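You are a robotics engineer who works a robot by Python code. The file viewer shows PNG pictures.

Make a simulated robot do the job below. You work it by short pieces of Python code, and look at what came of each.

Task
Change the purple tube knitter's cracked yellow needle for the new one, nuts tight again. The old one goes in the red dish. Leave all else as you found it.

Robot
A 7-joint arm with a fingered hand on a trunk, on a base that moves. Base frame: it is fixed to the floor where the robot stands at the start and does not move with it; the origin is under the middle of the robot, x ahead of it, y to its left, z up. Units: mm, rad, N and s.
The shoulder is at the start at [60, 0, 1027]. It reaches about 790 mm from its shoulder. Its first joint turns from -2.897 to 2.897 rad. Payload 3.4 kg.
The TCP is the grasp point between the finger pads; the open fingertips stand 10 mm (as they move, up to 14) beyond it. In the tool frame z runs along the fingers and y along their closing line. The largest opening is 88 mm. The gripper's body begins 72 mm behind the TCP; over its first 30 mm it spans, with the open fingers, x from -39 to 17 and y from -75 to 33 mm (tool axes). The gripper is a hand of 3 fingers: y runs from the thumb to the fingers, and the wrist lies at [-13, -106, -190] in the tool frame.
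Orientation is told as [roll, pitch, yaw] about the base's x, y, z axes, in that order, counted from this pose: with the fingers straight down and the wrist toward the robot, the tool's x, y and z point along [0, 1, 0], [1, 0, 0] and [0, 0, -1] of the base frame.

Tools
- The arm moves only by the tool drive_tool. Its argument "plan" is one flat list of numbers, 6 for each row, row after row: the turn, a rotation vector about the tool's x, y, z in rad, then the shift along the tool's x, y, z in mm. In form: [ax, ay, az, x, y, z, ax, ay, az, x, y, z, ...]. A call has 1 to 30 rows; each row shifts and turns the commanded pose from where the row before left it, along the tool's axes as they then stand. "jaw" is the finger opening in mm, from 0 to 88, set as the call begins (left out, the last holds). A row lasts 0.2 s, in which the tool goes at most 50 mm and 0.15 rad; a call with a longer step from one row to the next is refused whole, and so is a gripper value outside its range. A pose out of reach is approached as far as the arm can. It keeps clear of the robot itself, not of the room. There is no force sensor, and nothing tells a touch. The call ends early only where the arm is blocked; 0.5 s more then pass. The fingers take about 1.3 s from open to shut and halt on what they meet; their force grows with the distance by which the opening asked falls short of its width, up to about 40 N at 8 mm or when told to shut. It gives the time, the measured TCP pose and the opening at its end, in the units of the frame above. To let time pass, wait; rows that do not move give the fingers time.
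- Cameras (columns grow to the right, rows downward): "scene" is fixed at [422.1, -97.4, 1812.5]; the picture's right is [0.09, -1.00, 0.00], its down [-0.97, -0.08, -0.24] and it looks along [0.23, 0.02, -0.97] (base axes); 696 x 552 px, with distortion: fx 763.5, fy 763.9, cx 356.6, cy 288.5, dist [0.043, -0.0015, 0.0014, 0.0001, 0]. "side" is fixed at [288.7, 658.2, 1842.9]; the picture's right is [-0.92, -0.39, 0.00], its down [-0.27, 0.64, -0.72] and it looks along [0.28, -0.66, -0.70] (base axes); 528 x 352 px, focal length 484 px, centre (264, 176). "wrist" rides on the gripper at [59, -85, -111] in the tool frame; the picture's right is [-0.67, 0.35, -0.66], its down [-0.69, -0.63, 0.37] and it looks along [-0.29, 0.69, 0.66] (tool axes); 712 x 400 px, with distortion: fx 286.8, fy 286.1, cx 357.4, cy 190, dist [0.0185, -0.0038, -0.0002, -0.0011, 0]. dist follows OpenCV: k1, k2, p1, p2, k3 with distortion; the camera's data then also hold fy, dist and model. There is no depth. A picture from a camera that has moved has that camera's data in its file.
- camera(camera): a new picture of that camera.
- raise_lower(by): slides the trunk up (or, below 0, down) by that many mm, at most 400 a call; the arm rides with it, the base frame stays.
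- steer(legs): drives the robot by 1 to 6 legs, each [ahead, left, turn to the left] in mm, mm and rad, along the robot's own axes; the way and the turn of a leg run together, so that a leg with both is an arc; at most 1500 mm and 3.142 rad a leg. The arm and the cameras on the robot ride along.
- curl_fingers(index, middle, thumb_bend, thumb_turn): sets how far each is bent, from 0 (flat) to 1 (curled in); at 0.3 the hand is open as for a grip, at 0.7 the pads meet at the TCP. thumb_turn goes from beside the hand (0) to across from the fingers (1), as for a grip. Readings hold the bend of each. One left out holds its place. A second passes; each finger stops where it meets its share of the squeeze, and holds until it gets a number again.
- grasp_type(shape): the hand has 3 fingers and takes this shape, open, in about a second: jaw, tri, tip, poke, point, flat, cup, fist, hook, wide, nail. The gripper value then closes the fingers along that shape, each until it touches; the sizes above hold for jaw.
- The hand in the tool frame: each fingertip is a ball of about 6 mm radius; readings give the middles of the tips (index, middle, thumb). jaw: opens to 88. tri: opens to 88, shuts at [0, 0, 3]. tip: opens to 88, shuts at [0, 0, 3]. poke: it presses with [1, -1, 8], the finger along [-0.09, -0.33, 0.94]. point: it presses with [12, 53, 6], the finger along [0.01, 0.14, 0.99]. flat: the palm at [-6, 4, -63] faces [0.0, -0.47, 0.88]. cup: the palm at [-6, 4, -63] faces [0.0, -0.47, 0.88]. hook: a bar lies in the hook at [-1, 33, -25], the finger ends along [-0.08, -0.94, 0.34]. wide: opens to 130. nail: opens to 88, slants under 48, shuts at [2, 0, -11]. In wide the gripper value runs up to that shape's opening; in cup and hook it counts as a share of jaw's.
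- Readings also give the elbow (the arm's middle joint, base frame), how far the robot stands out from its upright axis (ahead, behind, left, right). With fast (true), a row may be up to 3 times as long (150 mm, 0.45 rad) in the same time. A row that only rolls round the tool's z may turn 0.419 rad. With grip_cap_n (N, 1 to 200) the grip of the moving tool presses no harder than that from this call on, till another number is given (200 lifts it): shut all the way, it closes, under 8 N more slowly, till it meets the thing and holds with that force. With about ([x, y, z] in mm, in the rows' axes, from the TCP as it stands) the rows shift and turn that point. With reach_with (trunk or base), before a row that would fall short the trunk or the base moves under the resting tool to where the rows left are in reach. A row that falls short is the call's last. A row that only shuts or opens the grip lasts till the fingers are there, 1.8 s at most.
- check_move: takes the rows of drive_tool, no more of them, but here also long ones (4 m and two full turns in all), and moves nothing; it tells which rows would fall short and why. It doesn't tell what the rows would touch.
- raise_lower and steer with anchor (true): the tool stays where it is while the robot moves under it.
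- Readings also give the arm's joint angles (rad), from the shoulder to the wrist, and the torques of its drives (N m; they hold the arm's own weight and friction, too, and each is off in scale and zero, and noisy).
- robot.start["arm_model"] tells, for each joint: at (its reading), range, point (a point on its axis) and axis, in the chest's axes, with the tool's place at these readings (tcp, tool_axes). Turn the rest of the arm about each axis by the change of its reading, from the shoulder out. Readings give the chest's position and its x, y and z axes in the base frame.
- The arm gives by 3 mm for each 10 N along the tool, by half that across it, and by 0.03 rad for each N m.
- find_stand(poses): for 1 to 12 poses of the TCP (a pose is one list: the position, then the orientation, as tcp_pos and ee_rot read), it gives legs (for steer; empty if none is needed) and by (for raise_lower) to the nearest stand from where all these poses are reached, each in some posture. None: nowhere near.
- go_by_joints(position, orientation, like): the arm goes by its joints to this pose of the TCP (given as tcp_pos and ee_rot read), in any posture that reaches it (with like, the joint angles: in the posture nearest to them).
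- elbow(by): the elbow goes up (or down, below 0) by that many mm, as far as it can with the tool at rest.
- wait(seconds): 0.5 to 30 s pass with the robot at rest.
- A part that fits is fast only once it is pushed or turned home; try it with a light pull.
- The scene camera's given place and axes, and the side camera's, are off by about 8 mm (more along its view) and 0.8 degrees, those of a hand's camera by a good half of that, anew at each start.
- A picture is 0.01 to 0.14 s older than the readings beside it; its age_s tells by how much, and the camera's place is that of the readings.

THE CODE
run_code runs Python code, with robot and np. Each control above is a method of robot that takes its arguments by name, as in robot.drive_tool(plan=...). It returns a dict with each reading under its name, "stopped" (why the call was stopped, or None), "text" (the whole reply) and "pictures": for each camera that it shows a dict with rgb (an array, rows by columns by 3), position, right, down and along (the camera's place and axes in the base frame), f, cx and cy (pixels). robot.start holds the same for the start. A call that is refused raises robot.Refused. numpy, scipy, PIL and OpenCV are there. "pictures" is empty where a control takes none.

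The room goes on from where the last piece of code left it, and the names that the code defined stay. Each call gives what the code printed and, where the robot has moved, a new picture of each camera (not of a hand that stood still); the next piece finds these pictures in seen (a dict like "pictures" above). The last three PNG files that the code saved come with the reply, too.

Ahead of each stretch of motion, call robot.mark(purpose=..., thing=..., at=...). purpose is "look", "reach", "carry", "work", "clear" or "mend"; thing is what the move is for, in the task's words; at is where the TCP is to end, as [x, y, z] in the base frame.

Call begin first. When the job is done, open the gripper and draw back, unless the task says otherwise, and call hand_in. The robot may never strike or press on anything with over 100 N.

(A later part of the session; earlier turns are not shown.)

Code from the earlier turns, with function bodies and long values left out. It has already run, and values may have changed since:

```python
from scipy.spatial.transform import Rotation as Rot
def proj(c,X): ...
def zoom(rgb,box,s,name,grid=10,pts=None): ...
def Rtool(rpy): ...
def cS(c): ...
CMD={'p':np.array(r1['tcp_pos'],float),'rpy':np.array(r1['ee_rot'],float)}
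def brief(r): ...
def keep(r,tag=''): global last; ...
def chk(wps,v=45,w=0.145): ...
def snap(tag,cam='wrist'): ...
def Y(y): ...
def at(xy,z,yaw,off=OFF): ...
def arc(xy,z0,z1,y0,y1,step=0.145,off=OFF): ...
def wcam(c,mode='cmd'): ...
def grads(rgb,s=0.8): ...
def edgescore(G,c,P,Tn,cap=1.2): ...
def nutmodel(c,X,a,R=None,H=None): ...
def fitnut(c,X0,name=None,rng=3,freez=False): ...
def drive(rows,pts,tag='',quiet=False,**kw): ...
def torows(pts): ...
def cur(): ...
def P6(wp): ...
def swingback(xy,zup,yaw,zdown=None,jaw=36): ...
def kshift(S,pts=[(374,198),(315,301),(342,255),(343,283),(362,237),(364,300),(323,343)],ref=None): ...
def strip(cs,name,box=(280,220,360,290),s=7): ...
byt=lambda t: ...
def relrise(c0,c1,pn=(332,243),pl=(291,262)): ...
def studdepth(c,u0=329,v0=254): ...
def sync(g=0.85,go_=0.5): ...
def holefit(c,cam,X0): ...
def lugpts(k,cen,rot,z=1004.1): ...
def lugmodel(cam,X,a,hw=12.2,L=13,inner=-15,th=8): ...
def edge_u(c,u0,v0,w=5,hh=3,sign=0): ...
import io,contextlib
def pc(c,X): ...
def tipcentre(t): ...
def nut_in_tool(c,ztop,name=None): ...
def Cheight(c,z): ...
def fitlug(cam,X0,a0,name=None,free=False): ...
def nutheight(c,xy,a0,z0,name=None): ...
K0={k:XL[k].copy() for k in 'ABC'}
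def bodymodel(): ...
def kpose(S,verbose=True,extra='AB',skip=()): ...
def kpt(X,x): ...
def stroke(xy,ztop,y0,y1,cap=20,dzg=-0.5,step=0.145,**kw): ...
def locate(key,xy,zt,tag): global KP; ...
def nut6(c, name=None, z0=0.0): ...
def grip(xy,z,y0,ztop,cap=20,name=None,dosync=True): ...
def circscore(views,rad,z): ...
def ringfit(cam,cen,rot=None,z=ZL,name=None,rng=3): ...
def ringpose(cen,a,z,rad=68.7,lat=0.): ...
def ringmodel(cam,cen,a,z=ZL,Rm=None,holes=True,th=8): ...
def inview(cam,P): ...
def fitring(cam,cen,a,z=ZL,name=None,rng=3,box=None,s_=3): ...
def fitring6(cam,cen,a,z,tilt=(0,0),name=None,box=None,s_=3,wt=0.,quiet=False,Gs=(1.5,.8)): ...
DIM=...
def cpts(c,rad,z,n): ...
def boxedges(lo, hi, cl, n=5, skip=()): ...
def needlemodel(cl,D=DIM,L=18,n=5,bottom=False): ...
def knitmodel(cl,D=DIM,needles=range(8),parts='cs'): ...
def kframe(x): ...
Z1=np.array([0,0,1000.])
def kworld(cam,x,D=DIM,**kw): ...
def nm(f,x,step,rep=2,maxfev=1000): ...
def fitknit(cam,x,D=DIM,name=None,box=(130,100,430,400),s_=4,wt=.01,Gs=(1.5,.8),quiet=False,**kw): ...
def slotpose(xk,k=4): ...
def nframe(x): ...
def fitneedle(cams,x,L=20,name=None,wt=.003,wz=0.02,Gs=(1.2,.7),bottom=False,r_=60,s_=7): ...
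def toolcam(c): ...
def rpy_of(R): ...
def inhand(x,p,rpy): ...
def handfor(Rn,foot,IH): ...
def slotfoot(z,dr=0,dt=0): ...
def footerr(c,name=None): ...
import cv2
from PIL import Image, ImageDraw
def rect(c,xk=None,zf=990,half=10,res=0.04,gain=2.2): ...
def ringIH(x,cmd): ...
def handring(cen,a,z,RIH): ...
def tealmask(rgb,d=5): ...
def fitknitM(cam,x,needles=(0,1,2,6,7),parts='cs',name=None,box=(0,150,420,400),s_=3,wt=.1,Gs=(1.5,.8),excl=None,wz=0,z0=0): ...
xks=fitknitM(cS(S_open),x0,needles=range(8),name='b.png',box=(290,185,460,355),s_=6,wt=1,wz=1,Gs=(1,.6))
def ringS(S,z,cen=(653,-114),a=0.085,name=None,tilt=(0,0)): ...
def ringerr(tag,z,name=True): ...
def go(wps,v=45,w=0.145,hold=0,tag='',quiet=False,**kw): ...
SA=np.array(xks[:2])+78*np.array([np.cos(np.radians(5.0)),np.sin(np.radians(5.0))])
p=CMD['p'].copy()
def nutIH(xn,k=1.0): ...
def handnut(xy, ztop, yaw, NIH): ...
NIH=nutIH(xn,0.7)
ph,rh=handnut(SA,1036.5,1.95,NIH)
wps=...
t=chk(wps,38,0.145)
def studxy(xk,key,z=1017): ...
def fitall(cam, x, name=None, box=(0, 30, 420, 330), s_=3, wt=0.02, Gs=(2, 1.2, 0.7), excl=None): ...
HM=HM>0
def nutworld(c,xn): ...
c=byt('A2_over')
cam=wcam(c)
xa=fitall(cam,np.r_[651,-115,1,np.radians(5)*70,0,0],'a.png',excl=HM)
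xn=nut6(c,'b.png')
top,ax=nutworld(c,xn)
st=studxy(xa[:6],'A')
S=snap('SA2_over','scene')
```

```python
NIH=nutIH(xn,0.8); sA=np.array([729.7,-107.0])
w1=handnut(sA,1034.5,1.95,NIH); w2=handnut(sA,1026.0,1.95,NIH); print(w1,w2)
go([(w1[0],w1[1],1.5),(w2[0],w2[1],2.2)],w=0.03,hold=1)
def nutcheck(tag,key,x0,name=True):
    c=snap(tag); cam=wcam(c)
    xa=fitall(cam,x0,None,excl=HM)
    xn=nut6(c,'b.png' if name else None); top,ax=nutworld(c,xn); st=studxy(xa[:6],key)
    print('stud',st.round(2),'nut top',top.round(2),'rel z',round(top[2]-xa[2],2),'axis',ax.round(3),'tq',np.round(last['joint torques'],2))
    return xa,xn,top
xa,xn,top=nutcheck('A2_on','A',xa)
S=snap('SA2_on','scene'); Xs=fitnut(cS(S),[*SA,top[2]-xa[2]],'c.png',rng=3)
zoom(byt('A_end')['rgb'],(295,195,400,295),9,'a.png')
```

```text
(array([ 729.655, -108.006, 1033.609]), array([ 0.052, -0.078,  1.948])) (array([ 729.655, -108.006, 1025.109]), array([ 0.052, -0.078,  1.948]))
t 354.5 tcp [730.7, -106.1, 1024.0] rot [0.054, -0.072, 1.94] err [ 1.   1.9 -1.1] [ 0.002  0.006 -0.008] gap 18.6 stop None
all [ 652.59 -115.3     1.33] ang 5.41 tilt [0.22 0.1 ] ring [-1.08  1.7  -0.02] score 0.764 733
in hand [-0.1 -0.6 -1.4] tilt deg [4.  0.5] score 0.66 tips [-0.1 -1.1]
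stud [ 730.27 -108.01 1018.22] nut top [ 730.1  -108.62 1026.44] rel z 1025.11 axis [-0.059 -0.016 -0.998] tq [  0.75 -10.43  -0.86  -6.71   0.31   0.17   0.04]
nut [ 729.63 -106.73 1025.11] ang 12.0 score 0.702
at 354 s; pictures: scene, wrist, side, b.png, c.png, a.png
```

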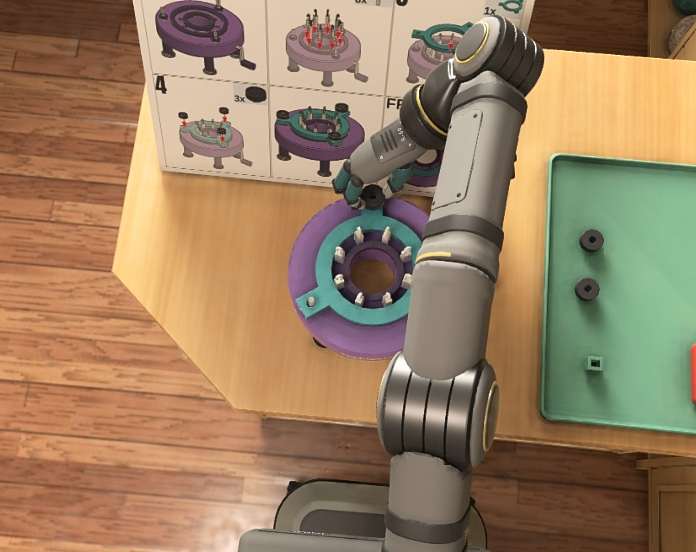

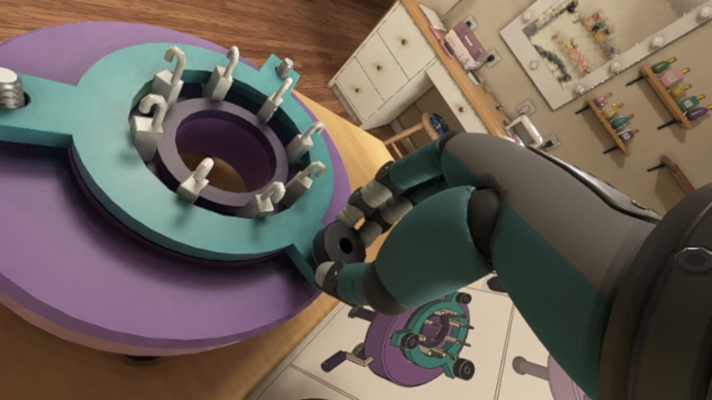

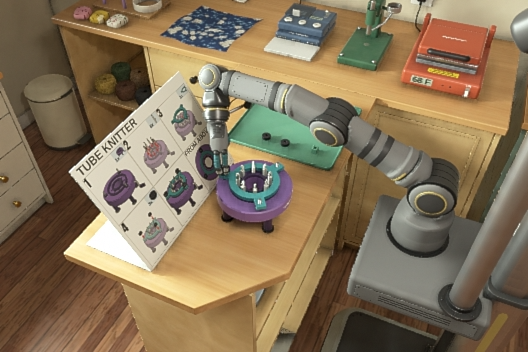

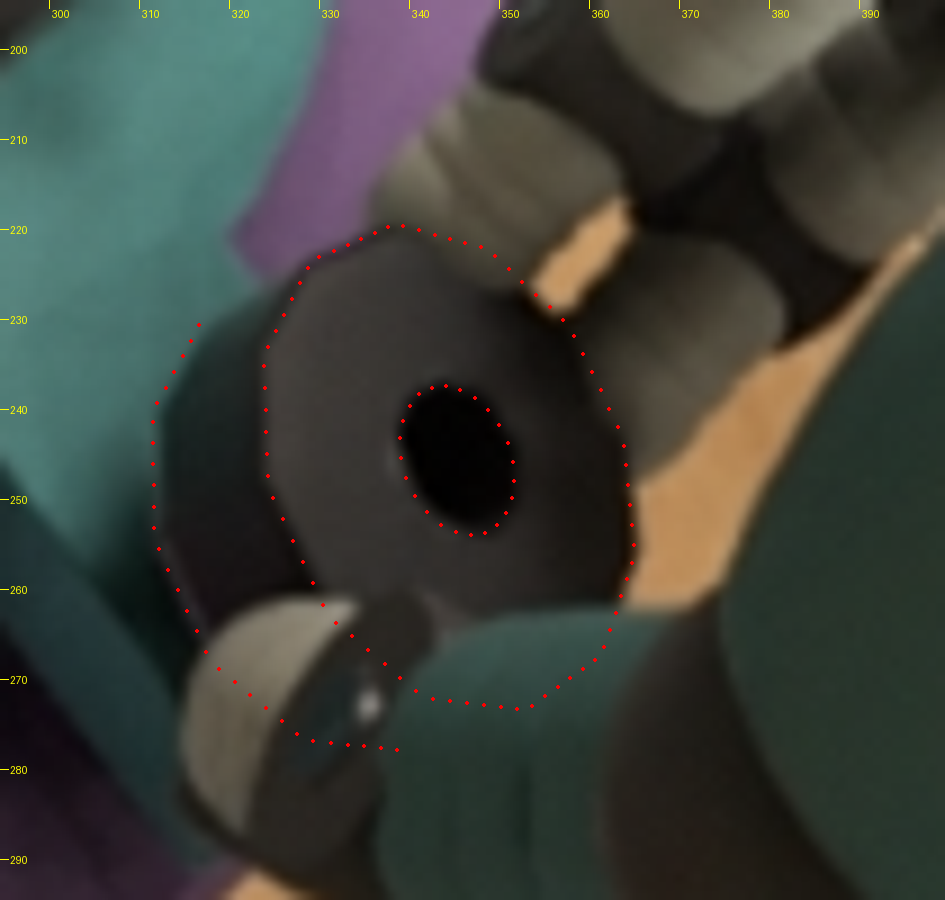

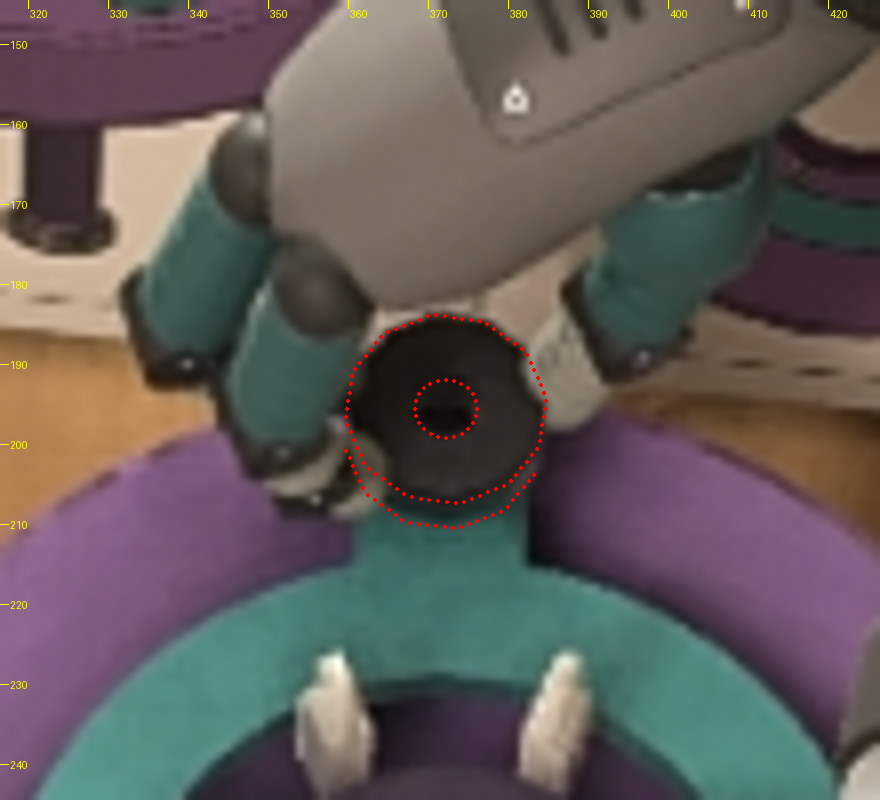

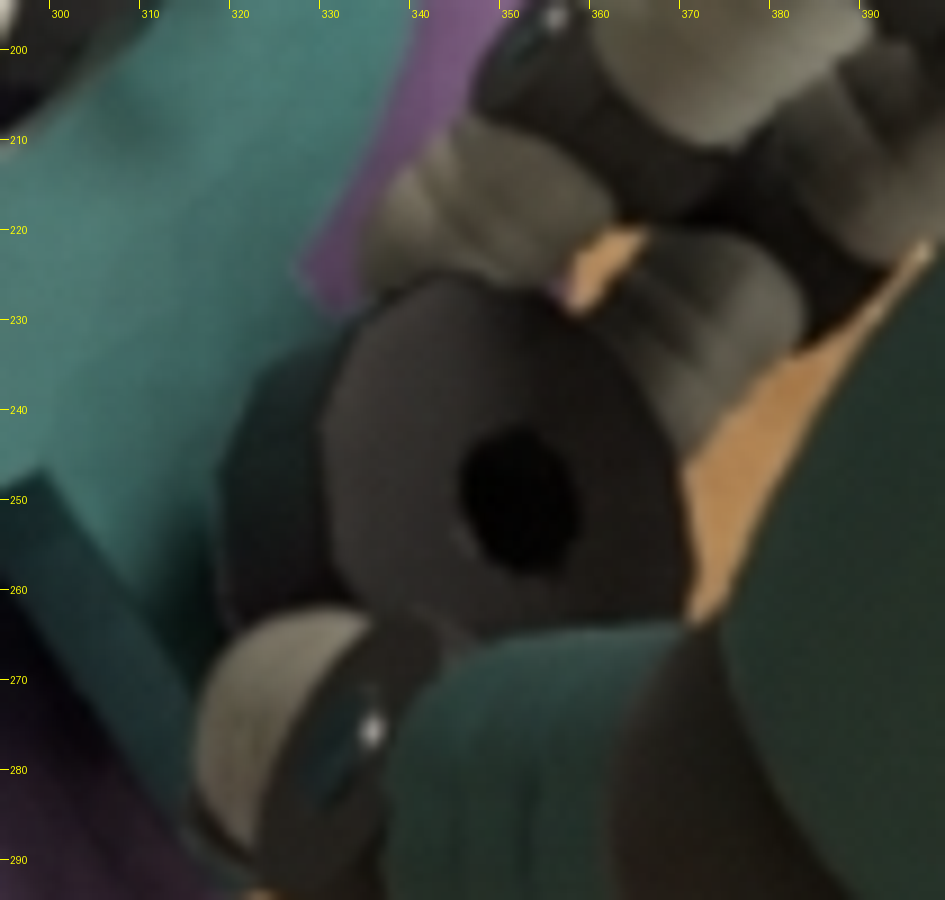

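```python
robot.mark(purpose='work',thing='nut',at=[730.3,-106.4,1020.5])
def turnwps(off,y1,dz,tilt1,step=0.145,press=0.,nlev=None):
    Rh=Rtool(CMD['rpy']); X=CMD['p']+Rh@off; y0=CMD['rpy'][2]; t0=CMD['rpy'][:2].copy()
    n=int(np.ceil(abs(y1-y0)/step)); out=[]
    for i in range(1,n+1):
        s=i/n; sl=min(1,i/(nlev or n)); rp=np.r_[t0+(np.array(tilt1)-t0)*sl,y0+(y1-y0)*s]
        out.append((X+[0,0,dz*s-press*min(1,i/2)]-Rtool(rp)@off,rp))
    return out
wps=turnwps(np.array([-0.3,-0.3,3.]),-1.85,-1.45*3.8/6.283,(0.02,-0.035),step=0.142,press=1.3,nlev=14)
t=chk(wps,45,0.146); print(t); assert 'every row' in t
go(wps,w=0.146)
def look(tag,key,x0):
    S=snap('S'+tag,'scene'); return S
c=snap('A2_t1'); xn=nut6(c,'b.png'); top,ax=nutworld(c,xn); print(top.round(2),ax.round(3))
print(nutheight(c,SA,0.087,1024,'a.png'))
S=snap('SA2_t1','scene'); KP=kpose(S,extra='')
```

```text
every row is in reach
fingertips at the last pose, as now bent (base frame): [[733.0, -123.0, 1020.0], [719.0, -118.0, 1020.0], [736.0, -89.0, 1020.0]]
t 361.0 tcp [730.2, -105.6, 1021.9] rot [0.018, -0.04, -1.855] err [ 0.2  2.7 -1. ] [-0.002 -0.005 -0.005] gap 19.1 stop None
in hand [ 0.3 -0.1 -1.2] tilt deg [ 6.6 -1.8] score 0.6 tips [ 0.1 -0.4]
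[ 730.25 -108.22 1024.1 ] [ 0.01   0.08  -0.997]
(array([ 729.45, -104.98]), np.float64(5.6), np.float64(0.49), np.float64(1022.94), array([ 0.64, -0.74]))
knitter 9 pts [-0.09  3.8 ] -1.16 rms 0.37
at 361 s; pictures: scene, wrist, side, b.png, a.png
```

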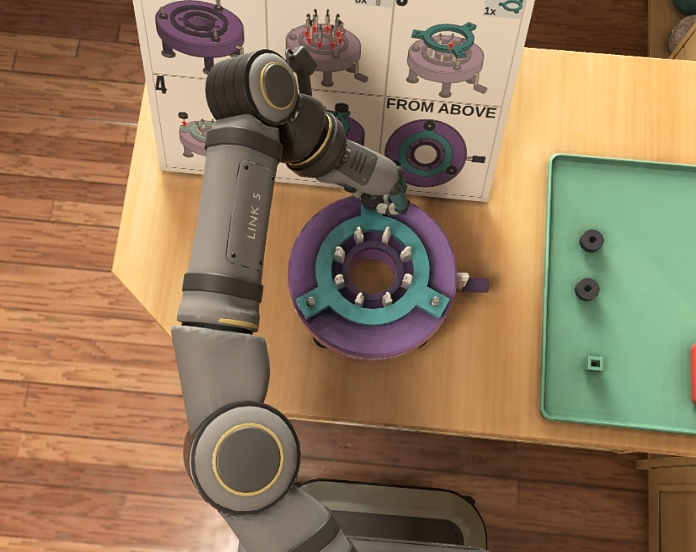

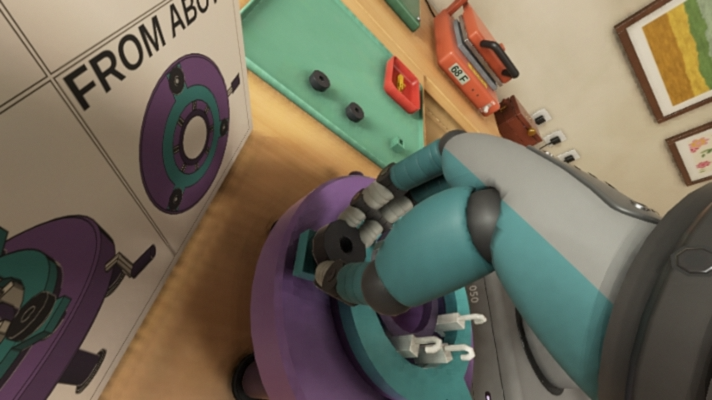

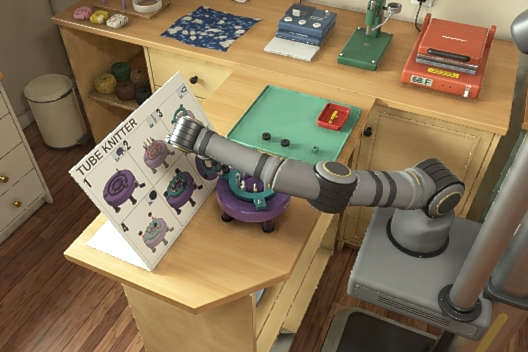

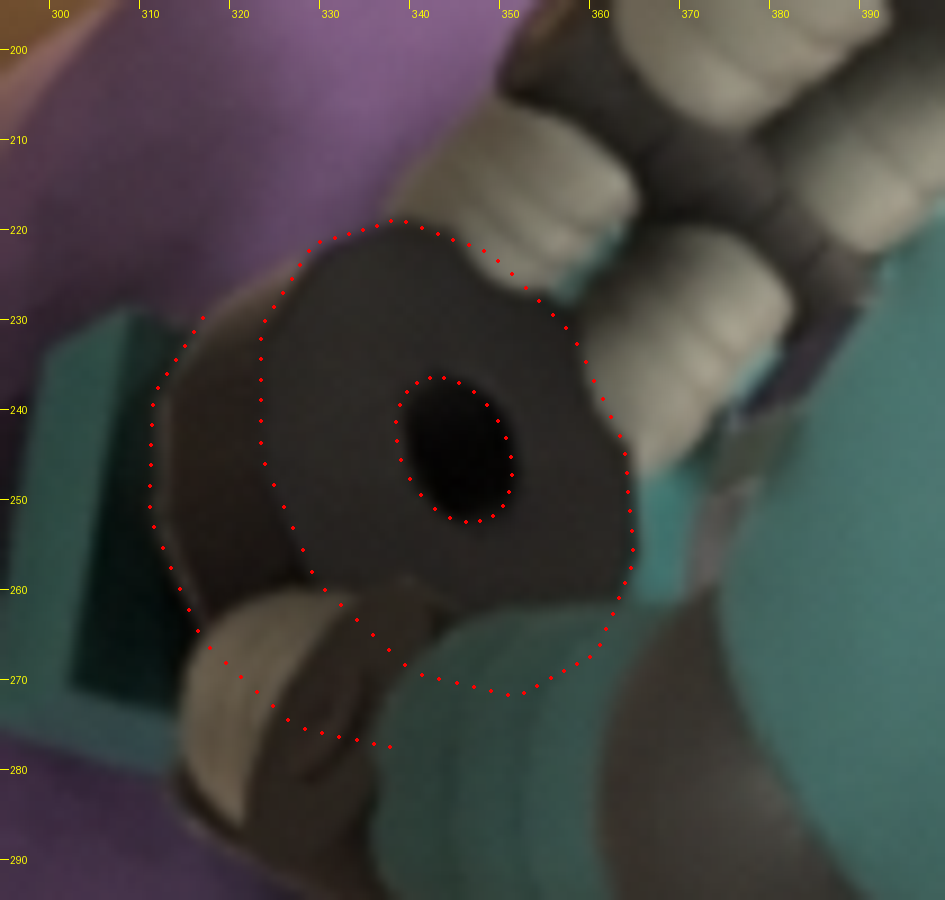

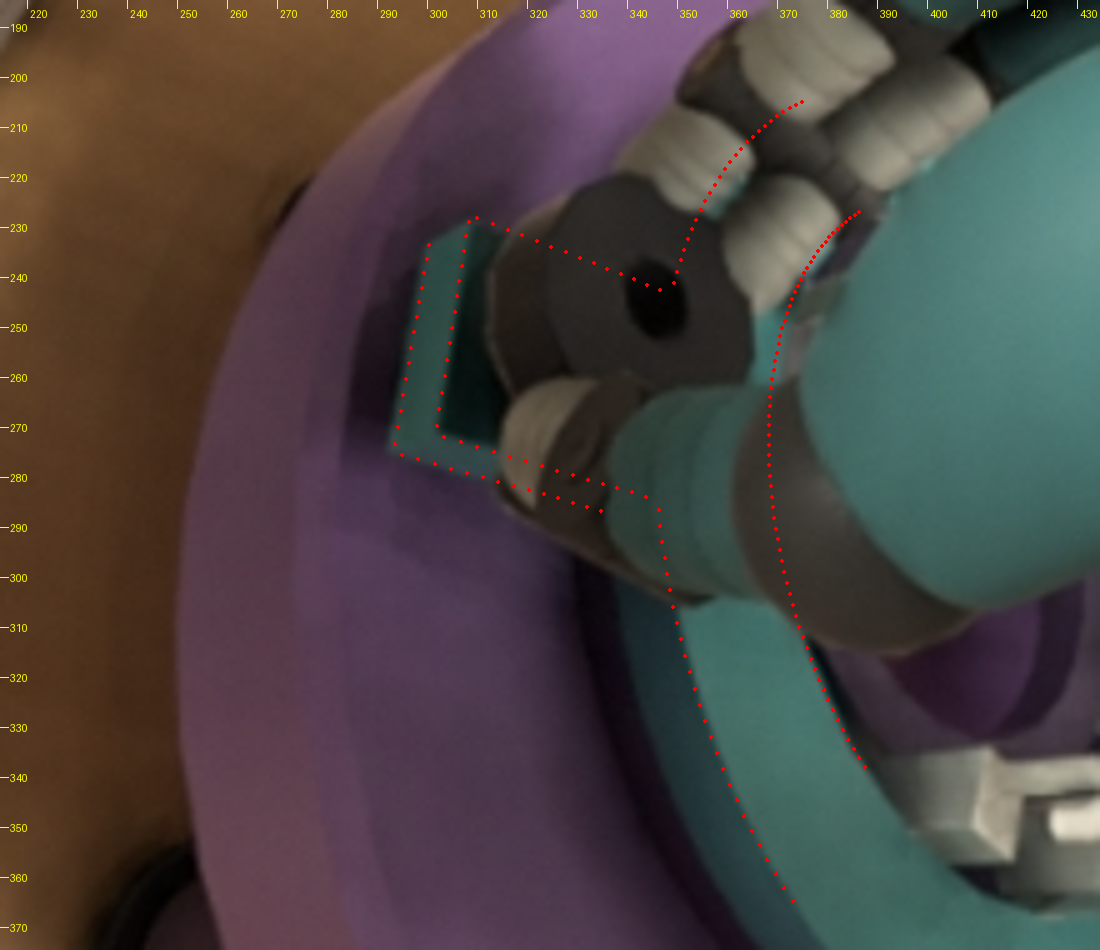

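```python
CMD['p']+=np.array([0.6,2.3,-1.05]); CMD['rpy']+=np.array([-0.002,-0.005,-0.006])
xyA=np.array([730.2,-105.9])
r=swingback(xyA,1040.5,1.95,zdown=1030,jaw=36); brief(r)
c=snap('A2_l1'); print(nutheight(c,xyA,0.087,1023.5,'a.png'))
fitnut(wcam(c,'read'),[*xyA,1023.5],'b.png'); 
for t in ['A_low0','A_low1','A_low2','A_low3','A_low4','A_low5']: print(t,byt(t)['cmd'],nutheight(byt(t),xyA,0.087,1022))
```

```text
t 365.8 tcp [729.1, -107.3, 1030.9] rot [0.0, 0.002, 1.949] err [-0.2 -1.   0.9] [ 0.     0.002 -0.001] gap 35.6 stop None
t 365.8 tcp [729.1, -107.3, 1030.9] rot [0.0, 0.002, 1.949] err [-0.2 -1.   0.9] [ 0.     0.002 -0.001] gap 35.6 stop None
(array([ 730.5, -106. ]), np.float64(4.5), np.float64(0.66), np.float64(1023.85), array([ 1.18, -0.31]))
nut [ 731.76 -106.01 1023.5 ] ang 27.5 score 0.742
A_low0 (array([ 729.822, -111.721, 1038.   ]), array([ 0.  ,  0.  , -1.85])) (array([ 727.97, -108.99]), np.float64(4.9), np.float64(0.53), np.float64(1021.38), array([ 1.39, -1.73]))
A_low1 (array([ 730.773, -107.915, 1038.2  ]), array([ 0.  ,  0.  , -1.85])) (array([ 728.96, -107.09]), np.float64(4.9), np.float64(0.53), np.float64(1020.25), array([ 0.27, -0.32]))
A_low2 (array([ 731.236, -106.93 , 1039.077]), array([ 0.  ,  0.  , -1.85])) (array([ 730.81, -108.89]), np.float64(4.8), np.float64(0.53), np.float64(1021.02), array([ 0.08, -0.09]))
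A_low3 (array([ 732.387, -108.022, 1039.954]), array([ 0.  ,  0.  , -1.85])) (array([ 730.71, -107.54]), np.float64(5.2), np.float64(0.55), np.float64(1021.81), array([ 0.03, -0.04]))
A_low4 (array([ 731.606, -107.205, 1040.831]), array([ 0.  ,  0.  , -1.85])) (array([ 729.77, -106.8 ]), np.float64(5.2), np.float64(0.54), np.float64(1022.43), array([ 0.14, -0.17]))
A_low5 (array([ 731.377, -106.926, 1041.708]), array([ 0.  ,  0.  , -1.85])) (array([ 728.75, -107.85]), np.float64(5.1), np.float64(0.5), np.float64(1023.83), array([ 0.34, -0.41]))
at 366 s; pictures: scene, wrist, side, a.png, b.png
```

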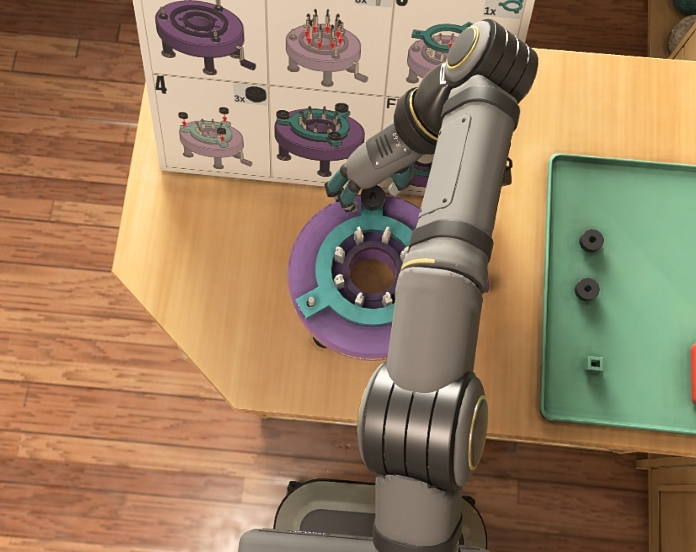

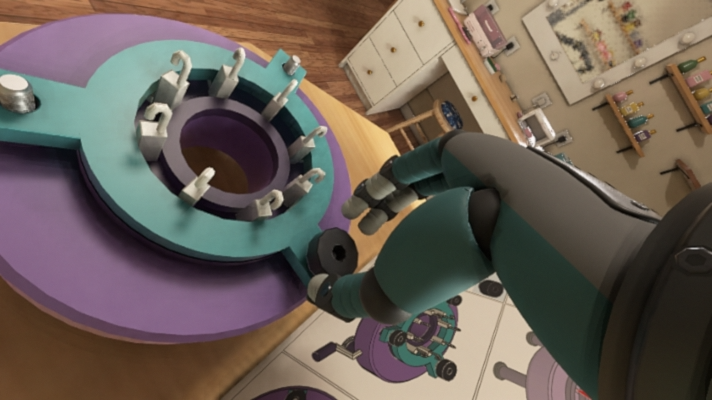

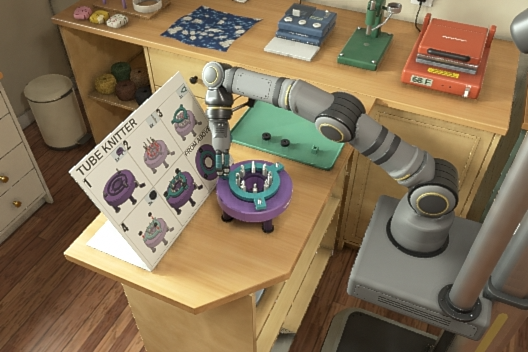

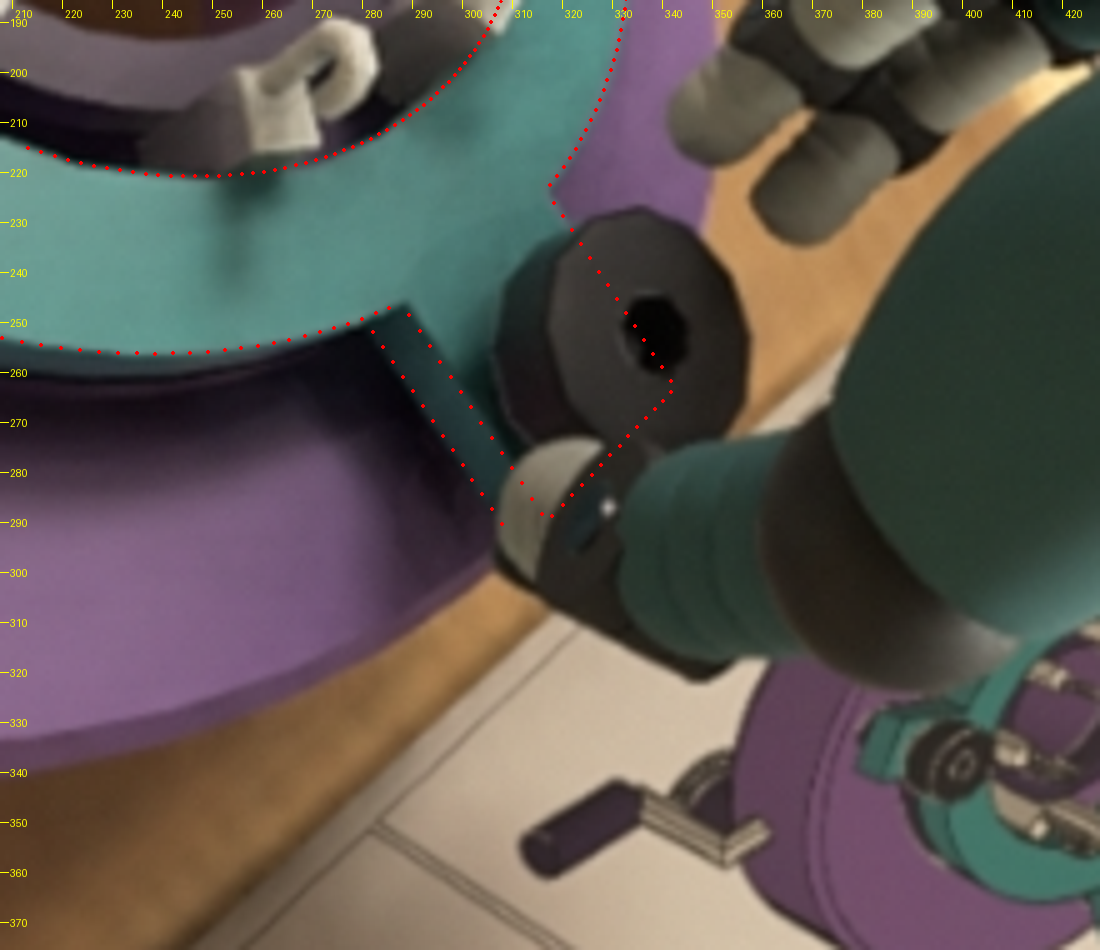

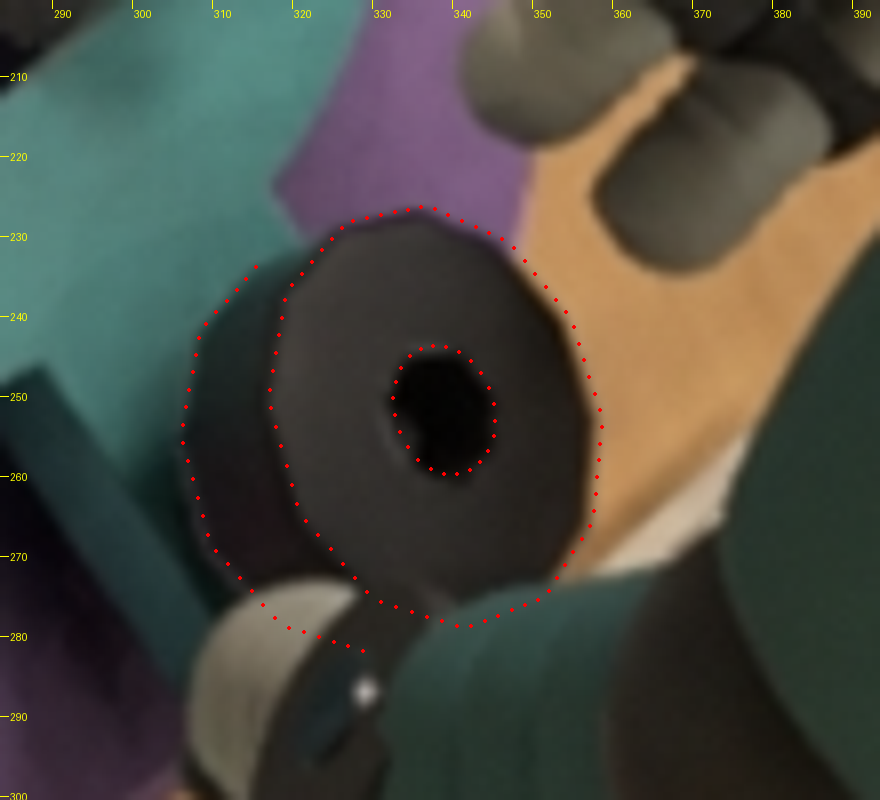

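```python
def stroke2(xy,ztop,y0,y1,cap=20,dzg=-0.5,step=0.145,press=0.,**kw):
    axy,off=grip(xy,ztop+dzg,y0,ztop,cap); z=ztop+dzg; dz=1.4*(y1-y0)/(2*np.pi)
    wps=arc(axy,z-press,z-press+dz,y0,y1,step,off)
    r=go(wps,w=step*1.01,**kw); print(r['fingertips'],np.round(r['joint torques'],2))
    return ztop+dz,axy,off
xyA=np.array([730.7,-106.1])
zt,axy,off=stroke2(xyA,1023.5,1.95,-1.85,cap=18,press=0.6)
c=snap('A2_t2'); print(nutheight(c,xyA,0.087,zt))
S=snap('SA2_t2','scene'); KP=kpose(S,extra='')
r=swingback(axy,zt+17,1.95,zdown=zt+5,jaw=36)
c=snap('A2_l2'); print(nutheight(c,xyA,0.087,zt,'a.png'))
```

```text
t 367.7 err before [ 0.9 -0.4  0.5] after [0.  0.6 1.1] pic [-1.6 -0.3 -0.2] tips [-2.9 -2. ] 17.6 axis [ 731.8 -106. ]
t 373.8 tcp [733.4, -107.1, 1022.8] rot [0.003, 0.001, -1.847] err [0.6 0.3 1.2] [0.003 0.001 0.003] gap 14.5 stop None
[[9.0, 11.3, 3.2], [-10.4, 13.9, 4.1], [1.0, -17.1, 2.1]] [ 2.23 -9.94 -5.78 -1.73 -0.46 -0.45  0.11]
(array([ 730.64, -105.29]), np.float64(7.5), np.float64(0.48), np.float64(1021.98), array([ 0.55, -0.7 ]))
knitter 9 pts [1.96 3.51] -0.13 rms 0.35
t 378.6 tcp [730.8, -105.1, 1028.4] rot [-0.002, -0.002, 1.95] err [0.5 1.3 0.7] [-0.002 -0.002  0.   ] gap 36.1 stop None
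(array([ 732.46, -103.21]), np.float64(5.6), np.float64(0.65), np.float64(1023.17), array([ 1.23, -0.32]))
at 379 s; pictures: scene, wrist, side, a.png
```

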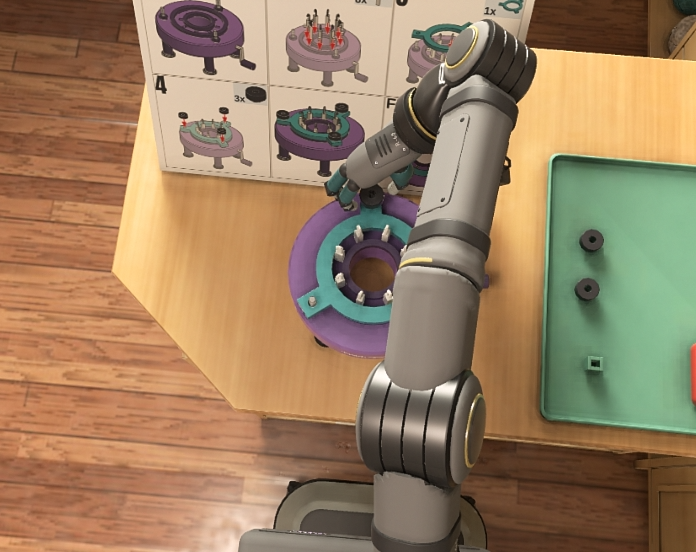

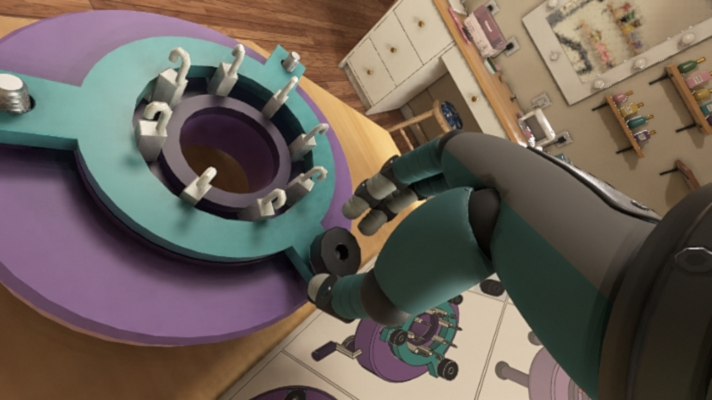

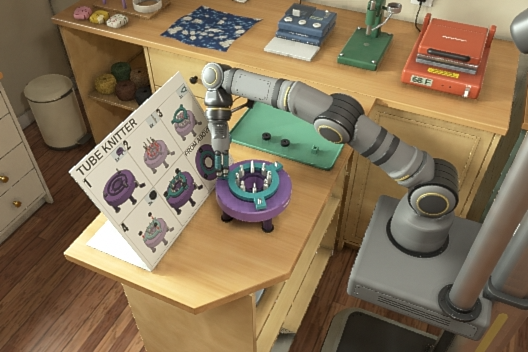

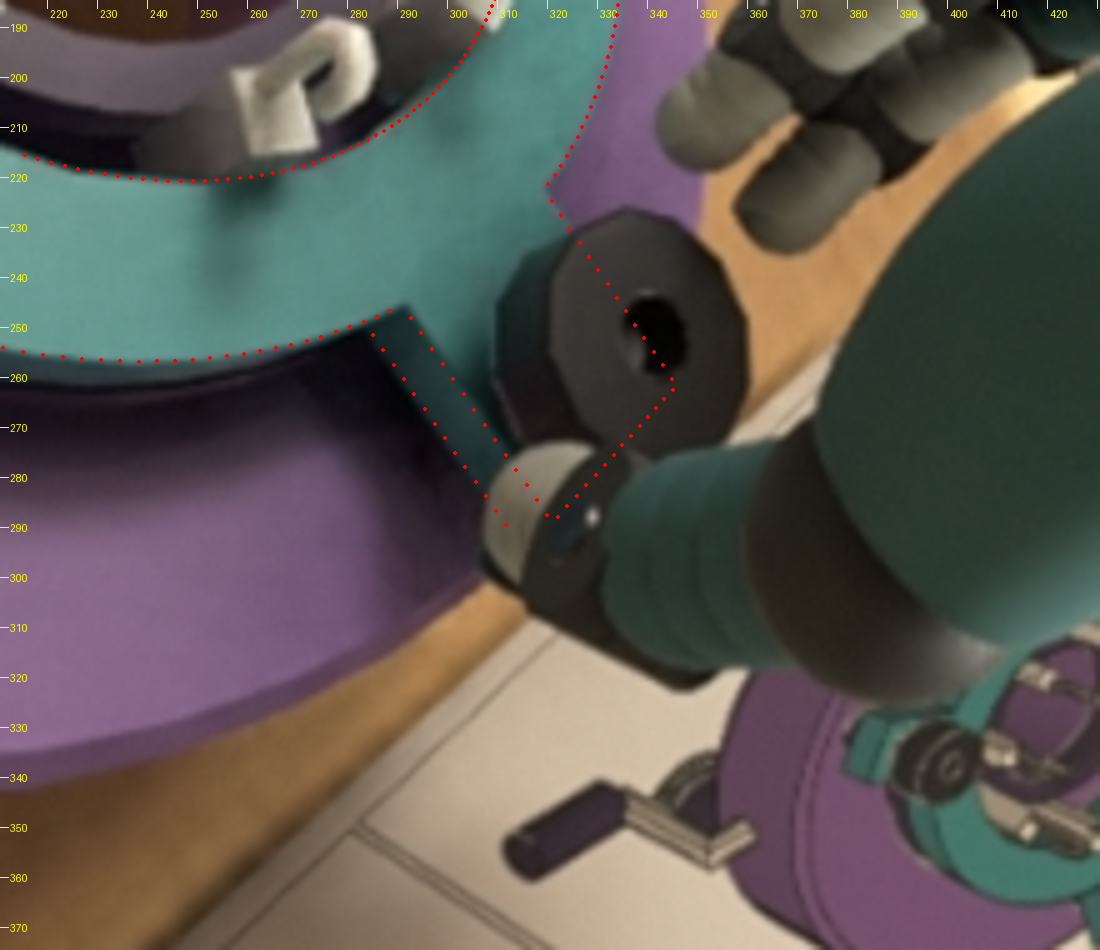

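```python
def nutang(c,X0):
    cam=wcam(c,'read'); G=grads(cam['rgb'])
    with contextlib.redirect_stdout(io.StringIO()): X=fitnut(cam,X0,rng=2)
    a=np.arange(0,30,1.); s=np.array([edgescore(G,cam,*nutmodel(cam,X,np.radians(t))) for t in a]); z=(s*np.exp(1j*np.radians(a*12))).sum()
    return round(np.degrees(np.angle(z))/12%30,1),round(abs(z)/15,3)
def findnut(tag,key,xy,zt):
    global KP
    c=snap(tag); L,a,sc,h,res=nutheight(c,xy,LUGA[key],zt)
    with contextlib.redirect_stdout(io.StringIO()): X=fitnut(wcam(c,'read'),[*xy,zt+.5],rng=3)
    S=snap('S'+tag,'scene'); KP=kpose(S,extra=''); k=kpt(K0[key],KP)
    print(tag,'lug',L,a,sc,'h',h,res,'nut',X[:2].round(1),'scene',k.round(1),'ang',nutang(c,X)); return X[:2]*.6+k*.4 if np.linalg.norm(X[:2]-k)<3.5 else X[:2]
LUGA={'A':np.radians(5.5),'B':np.radians(125.5),'C':np.radians(-114.5)}
xyA=findnut('A2_l2','A',np.array([733,-104.]),1022.6); print(xyA)
zt,axy,off=stroke2(xyA,1022.7,1.95,-1.85,cap=6)
c=snap('A2_t3'); print(nutheight(c,xyA,LUGA['A'],zt))
S=snap('SA2_t3','scene'); KP=kpose(S,extra='')
r=swingback(axy,zt+17,1.95,zdown=zt+5,jaw=36)
xyA=findnut('A2_l3','A',axy,zt); print(xyA)
```

```text
knitter 6 pts [1.87 3.59] -0.5 rms 0.16
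A2_l2 lug [ 732.44 -103.2 ] 5.7 0.65 h 1023.16 [ 1.25 -0.33] nut [ 733.7 -103.4] scene [ 731.6 -106.1] ang (np.float64(6.4), np.float64(0.02))
[ 732.896 -104.507]
t 381.3 err before [ 0.5  0.4 -1.1] after [ 0.4  0.5 -0.9] pic [-0.7 -1.  -2.2] tips [ 0.4 -0.1] 17.2 axis [ 733.  -104.4]
t 387.3 tcp [734.7, -104.2, 1023.7] rot [0.004, 0.0, -1.849] err [1.3 0.6 2.3] [0.004 0.    0.001] gap 21.4 stop None
[[5.1, 16.6, 4.4], [-8.6, 15.6, 3.1], [0.8, -17.8, 1.8]] [ -0.64 -10.49  -5.24  -3.18  -0.06  -0.2    0.09]
(array([ 731.81, -104.38]), np.float64(7.3), np.float64(0.46), np.float64(1021.07), array([ 0.59, -0.73]))
knitter 9 pts [1.97 3.51] -0.13 rms 0.36
t 391.9 tcp [732.9, -105.3, 1028.4] rot [-0.004, -0.001, 1.954] err [ 0.9 -0.5  1.5] [-0.004 -0.001  0.004] gap 35.1 stop None
knitter 6 pts [1.88 3.58] -0.51 rms 0.17
A2_l3 lug [ 732.16 -103.91] 5.9 0.69 h 1022.42 [ 1.29 -0.3 ] nut [ 733.5 -104.1] scene [ 731.6 -106.1] ang (np.float64(6.4), np.float64(0.021))
[ 732.739 -104.925]
at 392 s; pictures: scene, wrist, side
```

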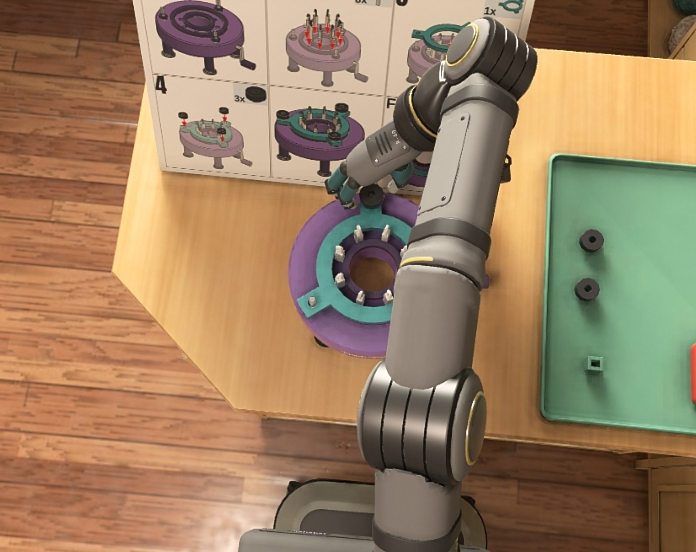

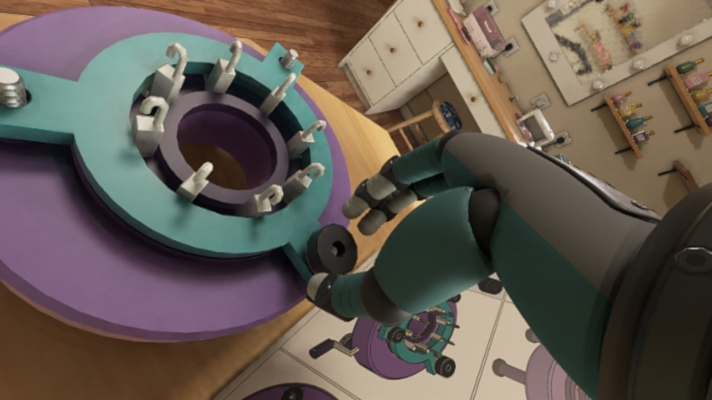

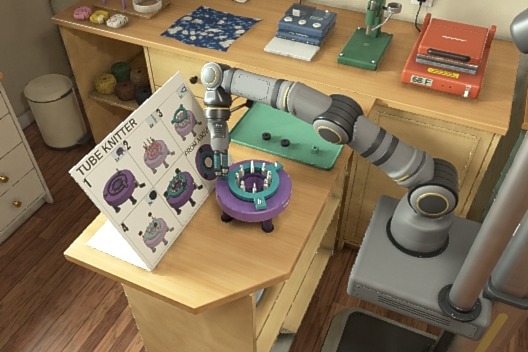

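```python
zt,axy,off=stroke2(xyA,1021.8,1.95,-1.85,cap=6)
c=snap('A2_t4'); print(nutheight(c,xyA,LUGA['A'],zt))
S=snap('SA2_t4','scene'); KP=kpose(S,extra='')
r=swingback(axy,zt+17.5,1.95,zdown=zt+5,jaw=36)
xyA=findnut('A2_l4','A',axy,zt); print(xyA)
```

```text
t 393.9 err before [0.2 0.8 0.8] after [0.2 0.5 0.7] pic [-1.6 -0.3 -0.6] tips [-0.5 -0.9] 18.0 axis [ 733.4 -104.6]
t 399.9 tcp [734.6, -105.9, 1022.3] rot [0.005, -0.001, -1.849] err [ 0.3 -0.5  1.8] [ 0.005 -0.001  0.001] gap 20.7 stop None
[[4.3, 14.9, 2.8], [-10.0, 15.1, 3.5], [0.6, -18.4, 1.7]] [ 0.13 -9.64 -4.59 -1.85 -0.1   0.32 -0.04]
(array([ 729.95, -104.82]), np.float64(6.4), np.float64(0.45), np.float64(1019.66), array([ 1.01, -1.28]))
knitter 9 pts [1.96 3.49] -0.12 rms 0.35
t 404.7 tcp [733.9, -104.8, 1027.4] rot [-0.003, 0.003, 1.951] err [1.8 0.3 1.4] [-0.003  0.003  0.001] gap 35.1 stop None
knitter 6 pts [1.88 3.6 ] -0.49 rms 0.18
A2_l4 lug [ 732.95 -103.57] 5.6 0.68 h 1021.74 [ 1.24 -0.3 ] nut [ 734.3 -103.8] scene [ 731.6 -106.1] ang (np.float64(9.7), np.float64(0.013))
[ 733.209 -104.736]
at 405 s; pictures: scene, wrist, side
```

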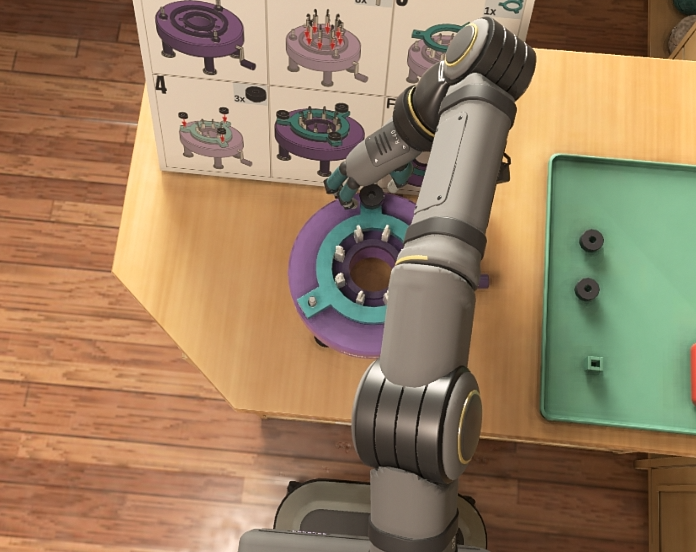

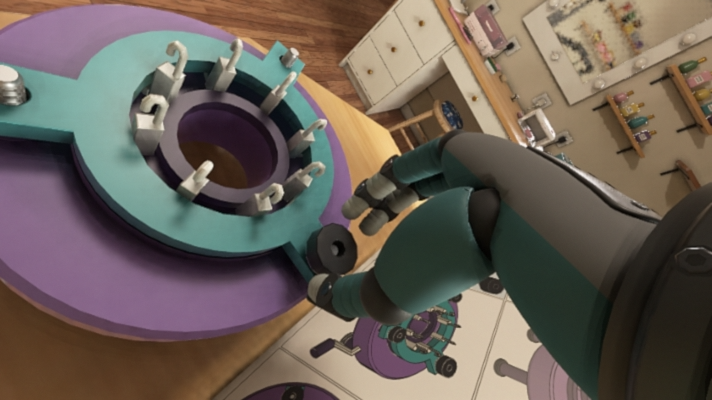

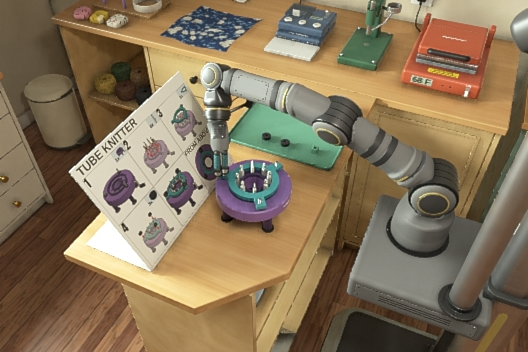

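```python
for t,xy,a in [('A_low0',(729,-110),5.),('A_low1',(729,-107),5.),('B_low0',(608,-51),125.),('B_low1',(608,-51),125.),('B_low2',(608,-51),125.),('B_low3',(608,-51),125.),('B_low4',(608,-51),125.),('C_above',(619,-187),-114.),('C_low',(619,-187),-114.),('C_low2',(618,-187),-114.),('C_low3',(617,-187),-114.),('C_low4',(617,-187),-114.),('C_low5',(616,-187),-114.),('C_low6',(616,-187),-114.),('C_low7',(616,-187),-114.),('C_low8',(616,-187),-114.)]:
    c=byt(t); cam=wcam(c,'read'); L,a_,sc=fitlug(cam,xy,np.radians(a)); L,a_,sc=fitlug(cam,L,a_)
    with contextlib.redirect_stdout(io.StringIO()): X=fitnut(cam,[L[0],L[1],1021.5],rng=4)
    d=X-cam['position']; k=((L[:2]-X[:2])@d[:2])/(d[:2]@d[:2]); Xt=X+k*d
    print(t,'yaw',c['cmd'][1][2].round(2),L[:2].round(1),round(np.degrees(a_),1),round(sc,2),'h',Xt[2].round(2),(Xt[:2]-L[:2]).round(2))
ims=[]
for t in ['A_low0','A_low1','A_low2','A2_l2','A2_l3','A2_l4']:
    c=byt(t); cam=wcam(c,'read')
    with contextlib.redirect_stdout(io.StringIO()): X=fitnut(cam,[731,-107,1021.5],rng=5)
    u,v=proj(cam,X)[0].astype(int); im=cv2.resize(c['rgb'][v-20:v+20,u-20:u+20],None,fx=10,fy=10,interpolation=cv2.INTER_CUBIC); ims.append(np.clip(im*2.5,0,255).astype(np.uint8))
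Image.fromarray(np.vstack([np.hstack(ims[:3]),np.hstack(ims[3:])])).save('a.png')
```

```text
A_low0 yaw -1.85 [ 728.2 -111.4] 3.0 0.57 h 1019.72 [ 0.13 -0.16]
A_low1 yaw -1.85 [ 729.  -107.1] 4.9 0.53 h 1020.17 [ 0.27 -0.33]
B_low0 yaw -0.1 [607.6 -52.7] 124.0 0.45 h 1020.0 [0.09 0.1 ]
B_low1 yaw -0.1 [611.5 -52. ] 122.6 0.46 h 1019.89 [0.37 0.41]
B_low2 yaw -2.6 [609.5 -49.7] 123.1 0.63 h 1021.87 [0.07 0.98]
B_low3 yaw -2.6 [608.6 -49.3] 123.0 0.64 h 1022.97 [0.05 0.67]
B_low4 yaw -2.6 [608.5 -49.3] 123.0 0.62 h 1024.18 [0.04 0.5 ]
C_above yaw -1.9 [ 620.1 -188.8] -113.7 0.7 h 1020.81 [ 0.16 -0.2 ]
C_low yaw -2.6 [ 622.  -187.4] -113.3 0.66 h 1020.36 [0.   0.02]
C_low2 yaw -2.6 [ 620.  -187.7] -113.9 0.67 h 1020.98 [-0.05 -0.6 ]
C_low3 yaw -2.6 [ 618.  -187.2] -114.5 0.68 h 1021.62 [-0.06 -0.67]
C_low4 yaw -2.6 [ 618.5 -186.1] -114.7 0.65 h 1022.94 [-0.04 -0.6 ]
C_low5 yaw -2.6 [ 618.3 -186.6] -114.3 0.63 h 1023.46 [-0.02 -0.29]
C_low6 yaw -2.6 [ 618.5 -186. ] -114.1 0.68 h 1024.1 [-0.03 -0.27]
C_low7 yaw -2.6 [ 615.6 -185.5] -115.4 0.65 h 1024.41 [-0.04 -0.48]
C_low8 yaw -2.6 [ 615.5 -185.6] -115.2 0.65 h 1025.03 [-0.   -0.02]
at 405 s; pictures: a.png
```

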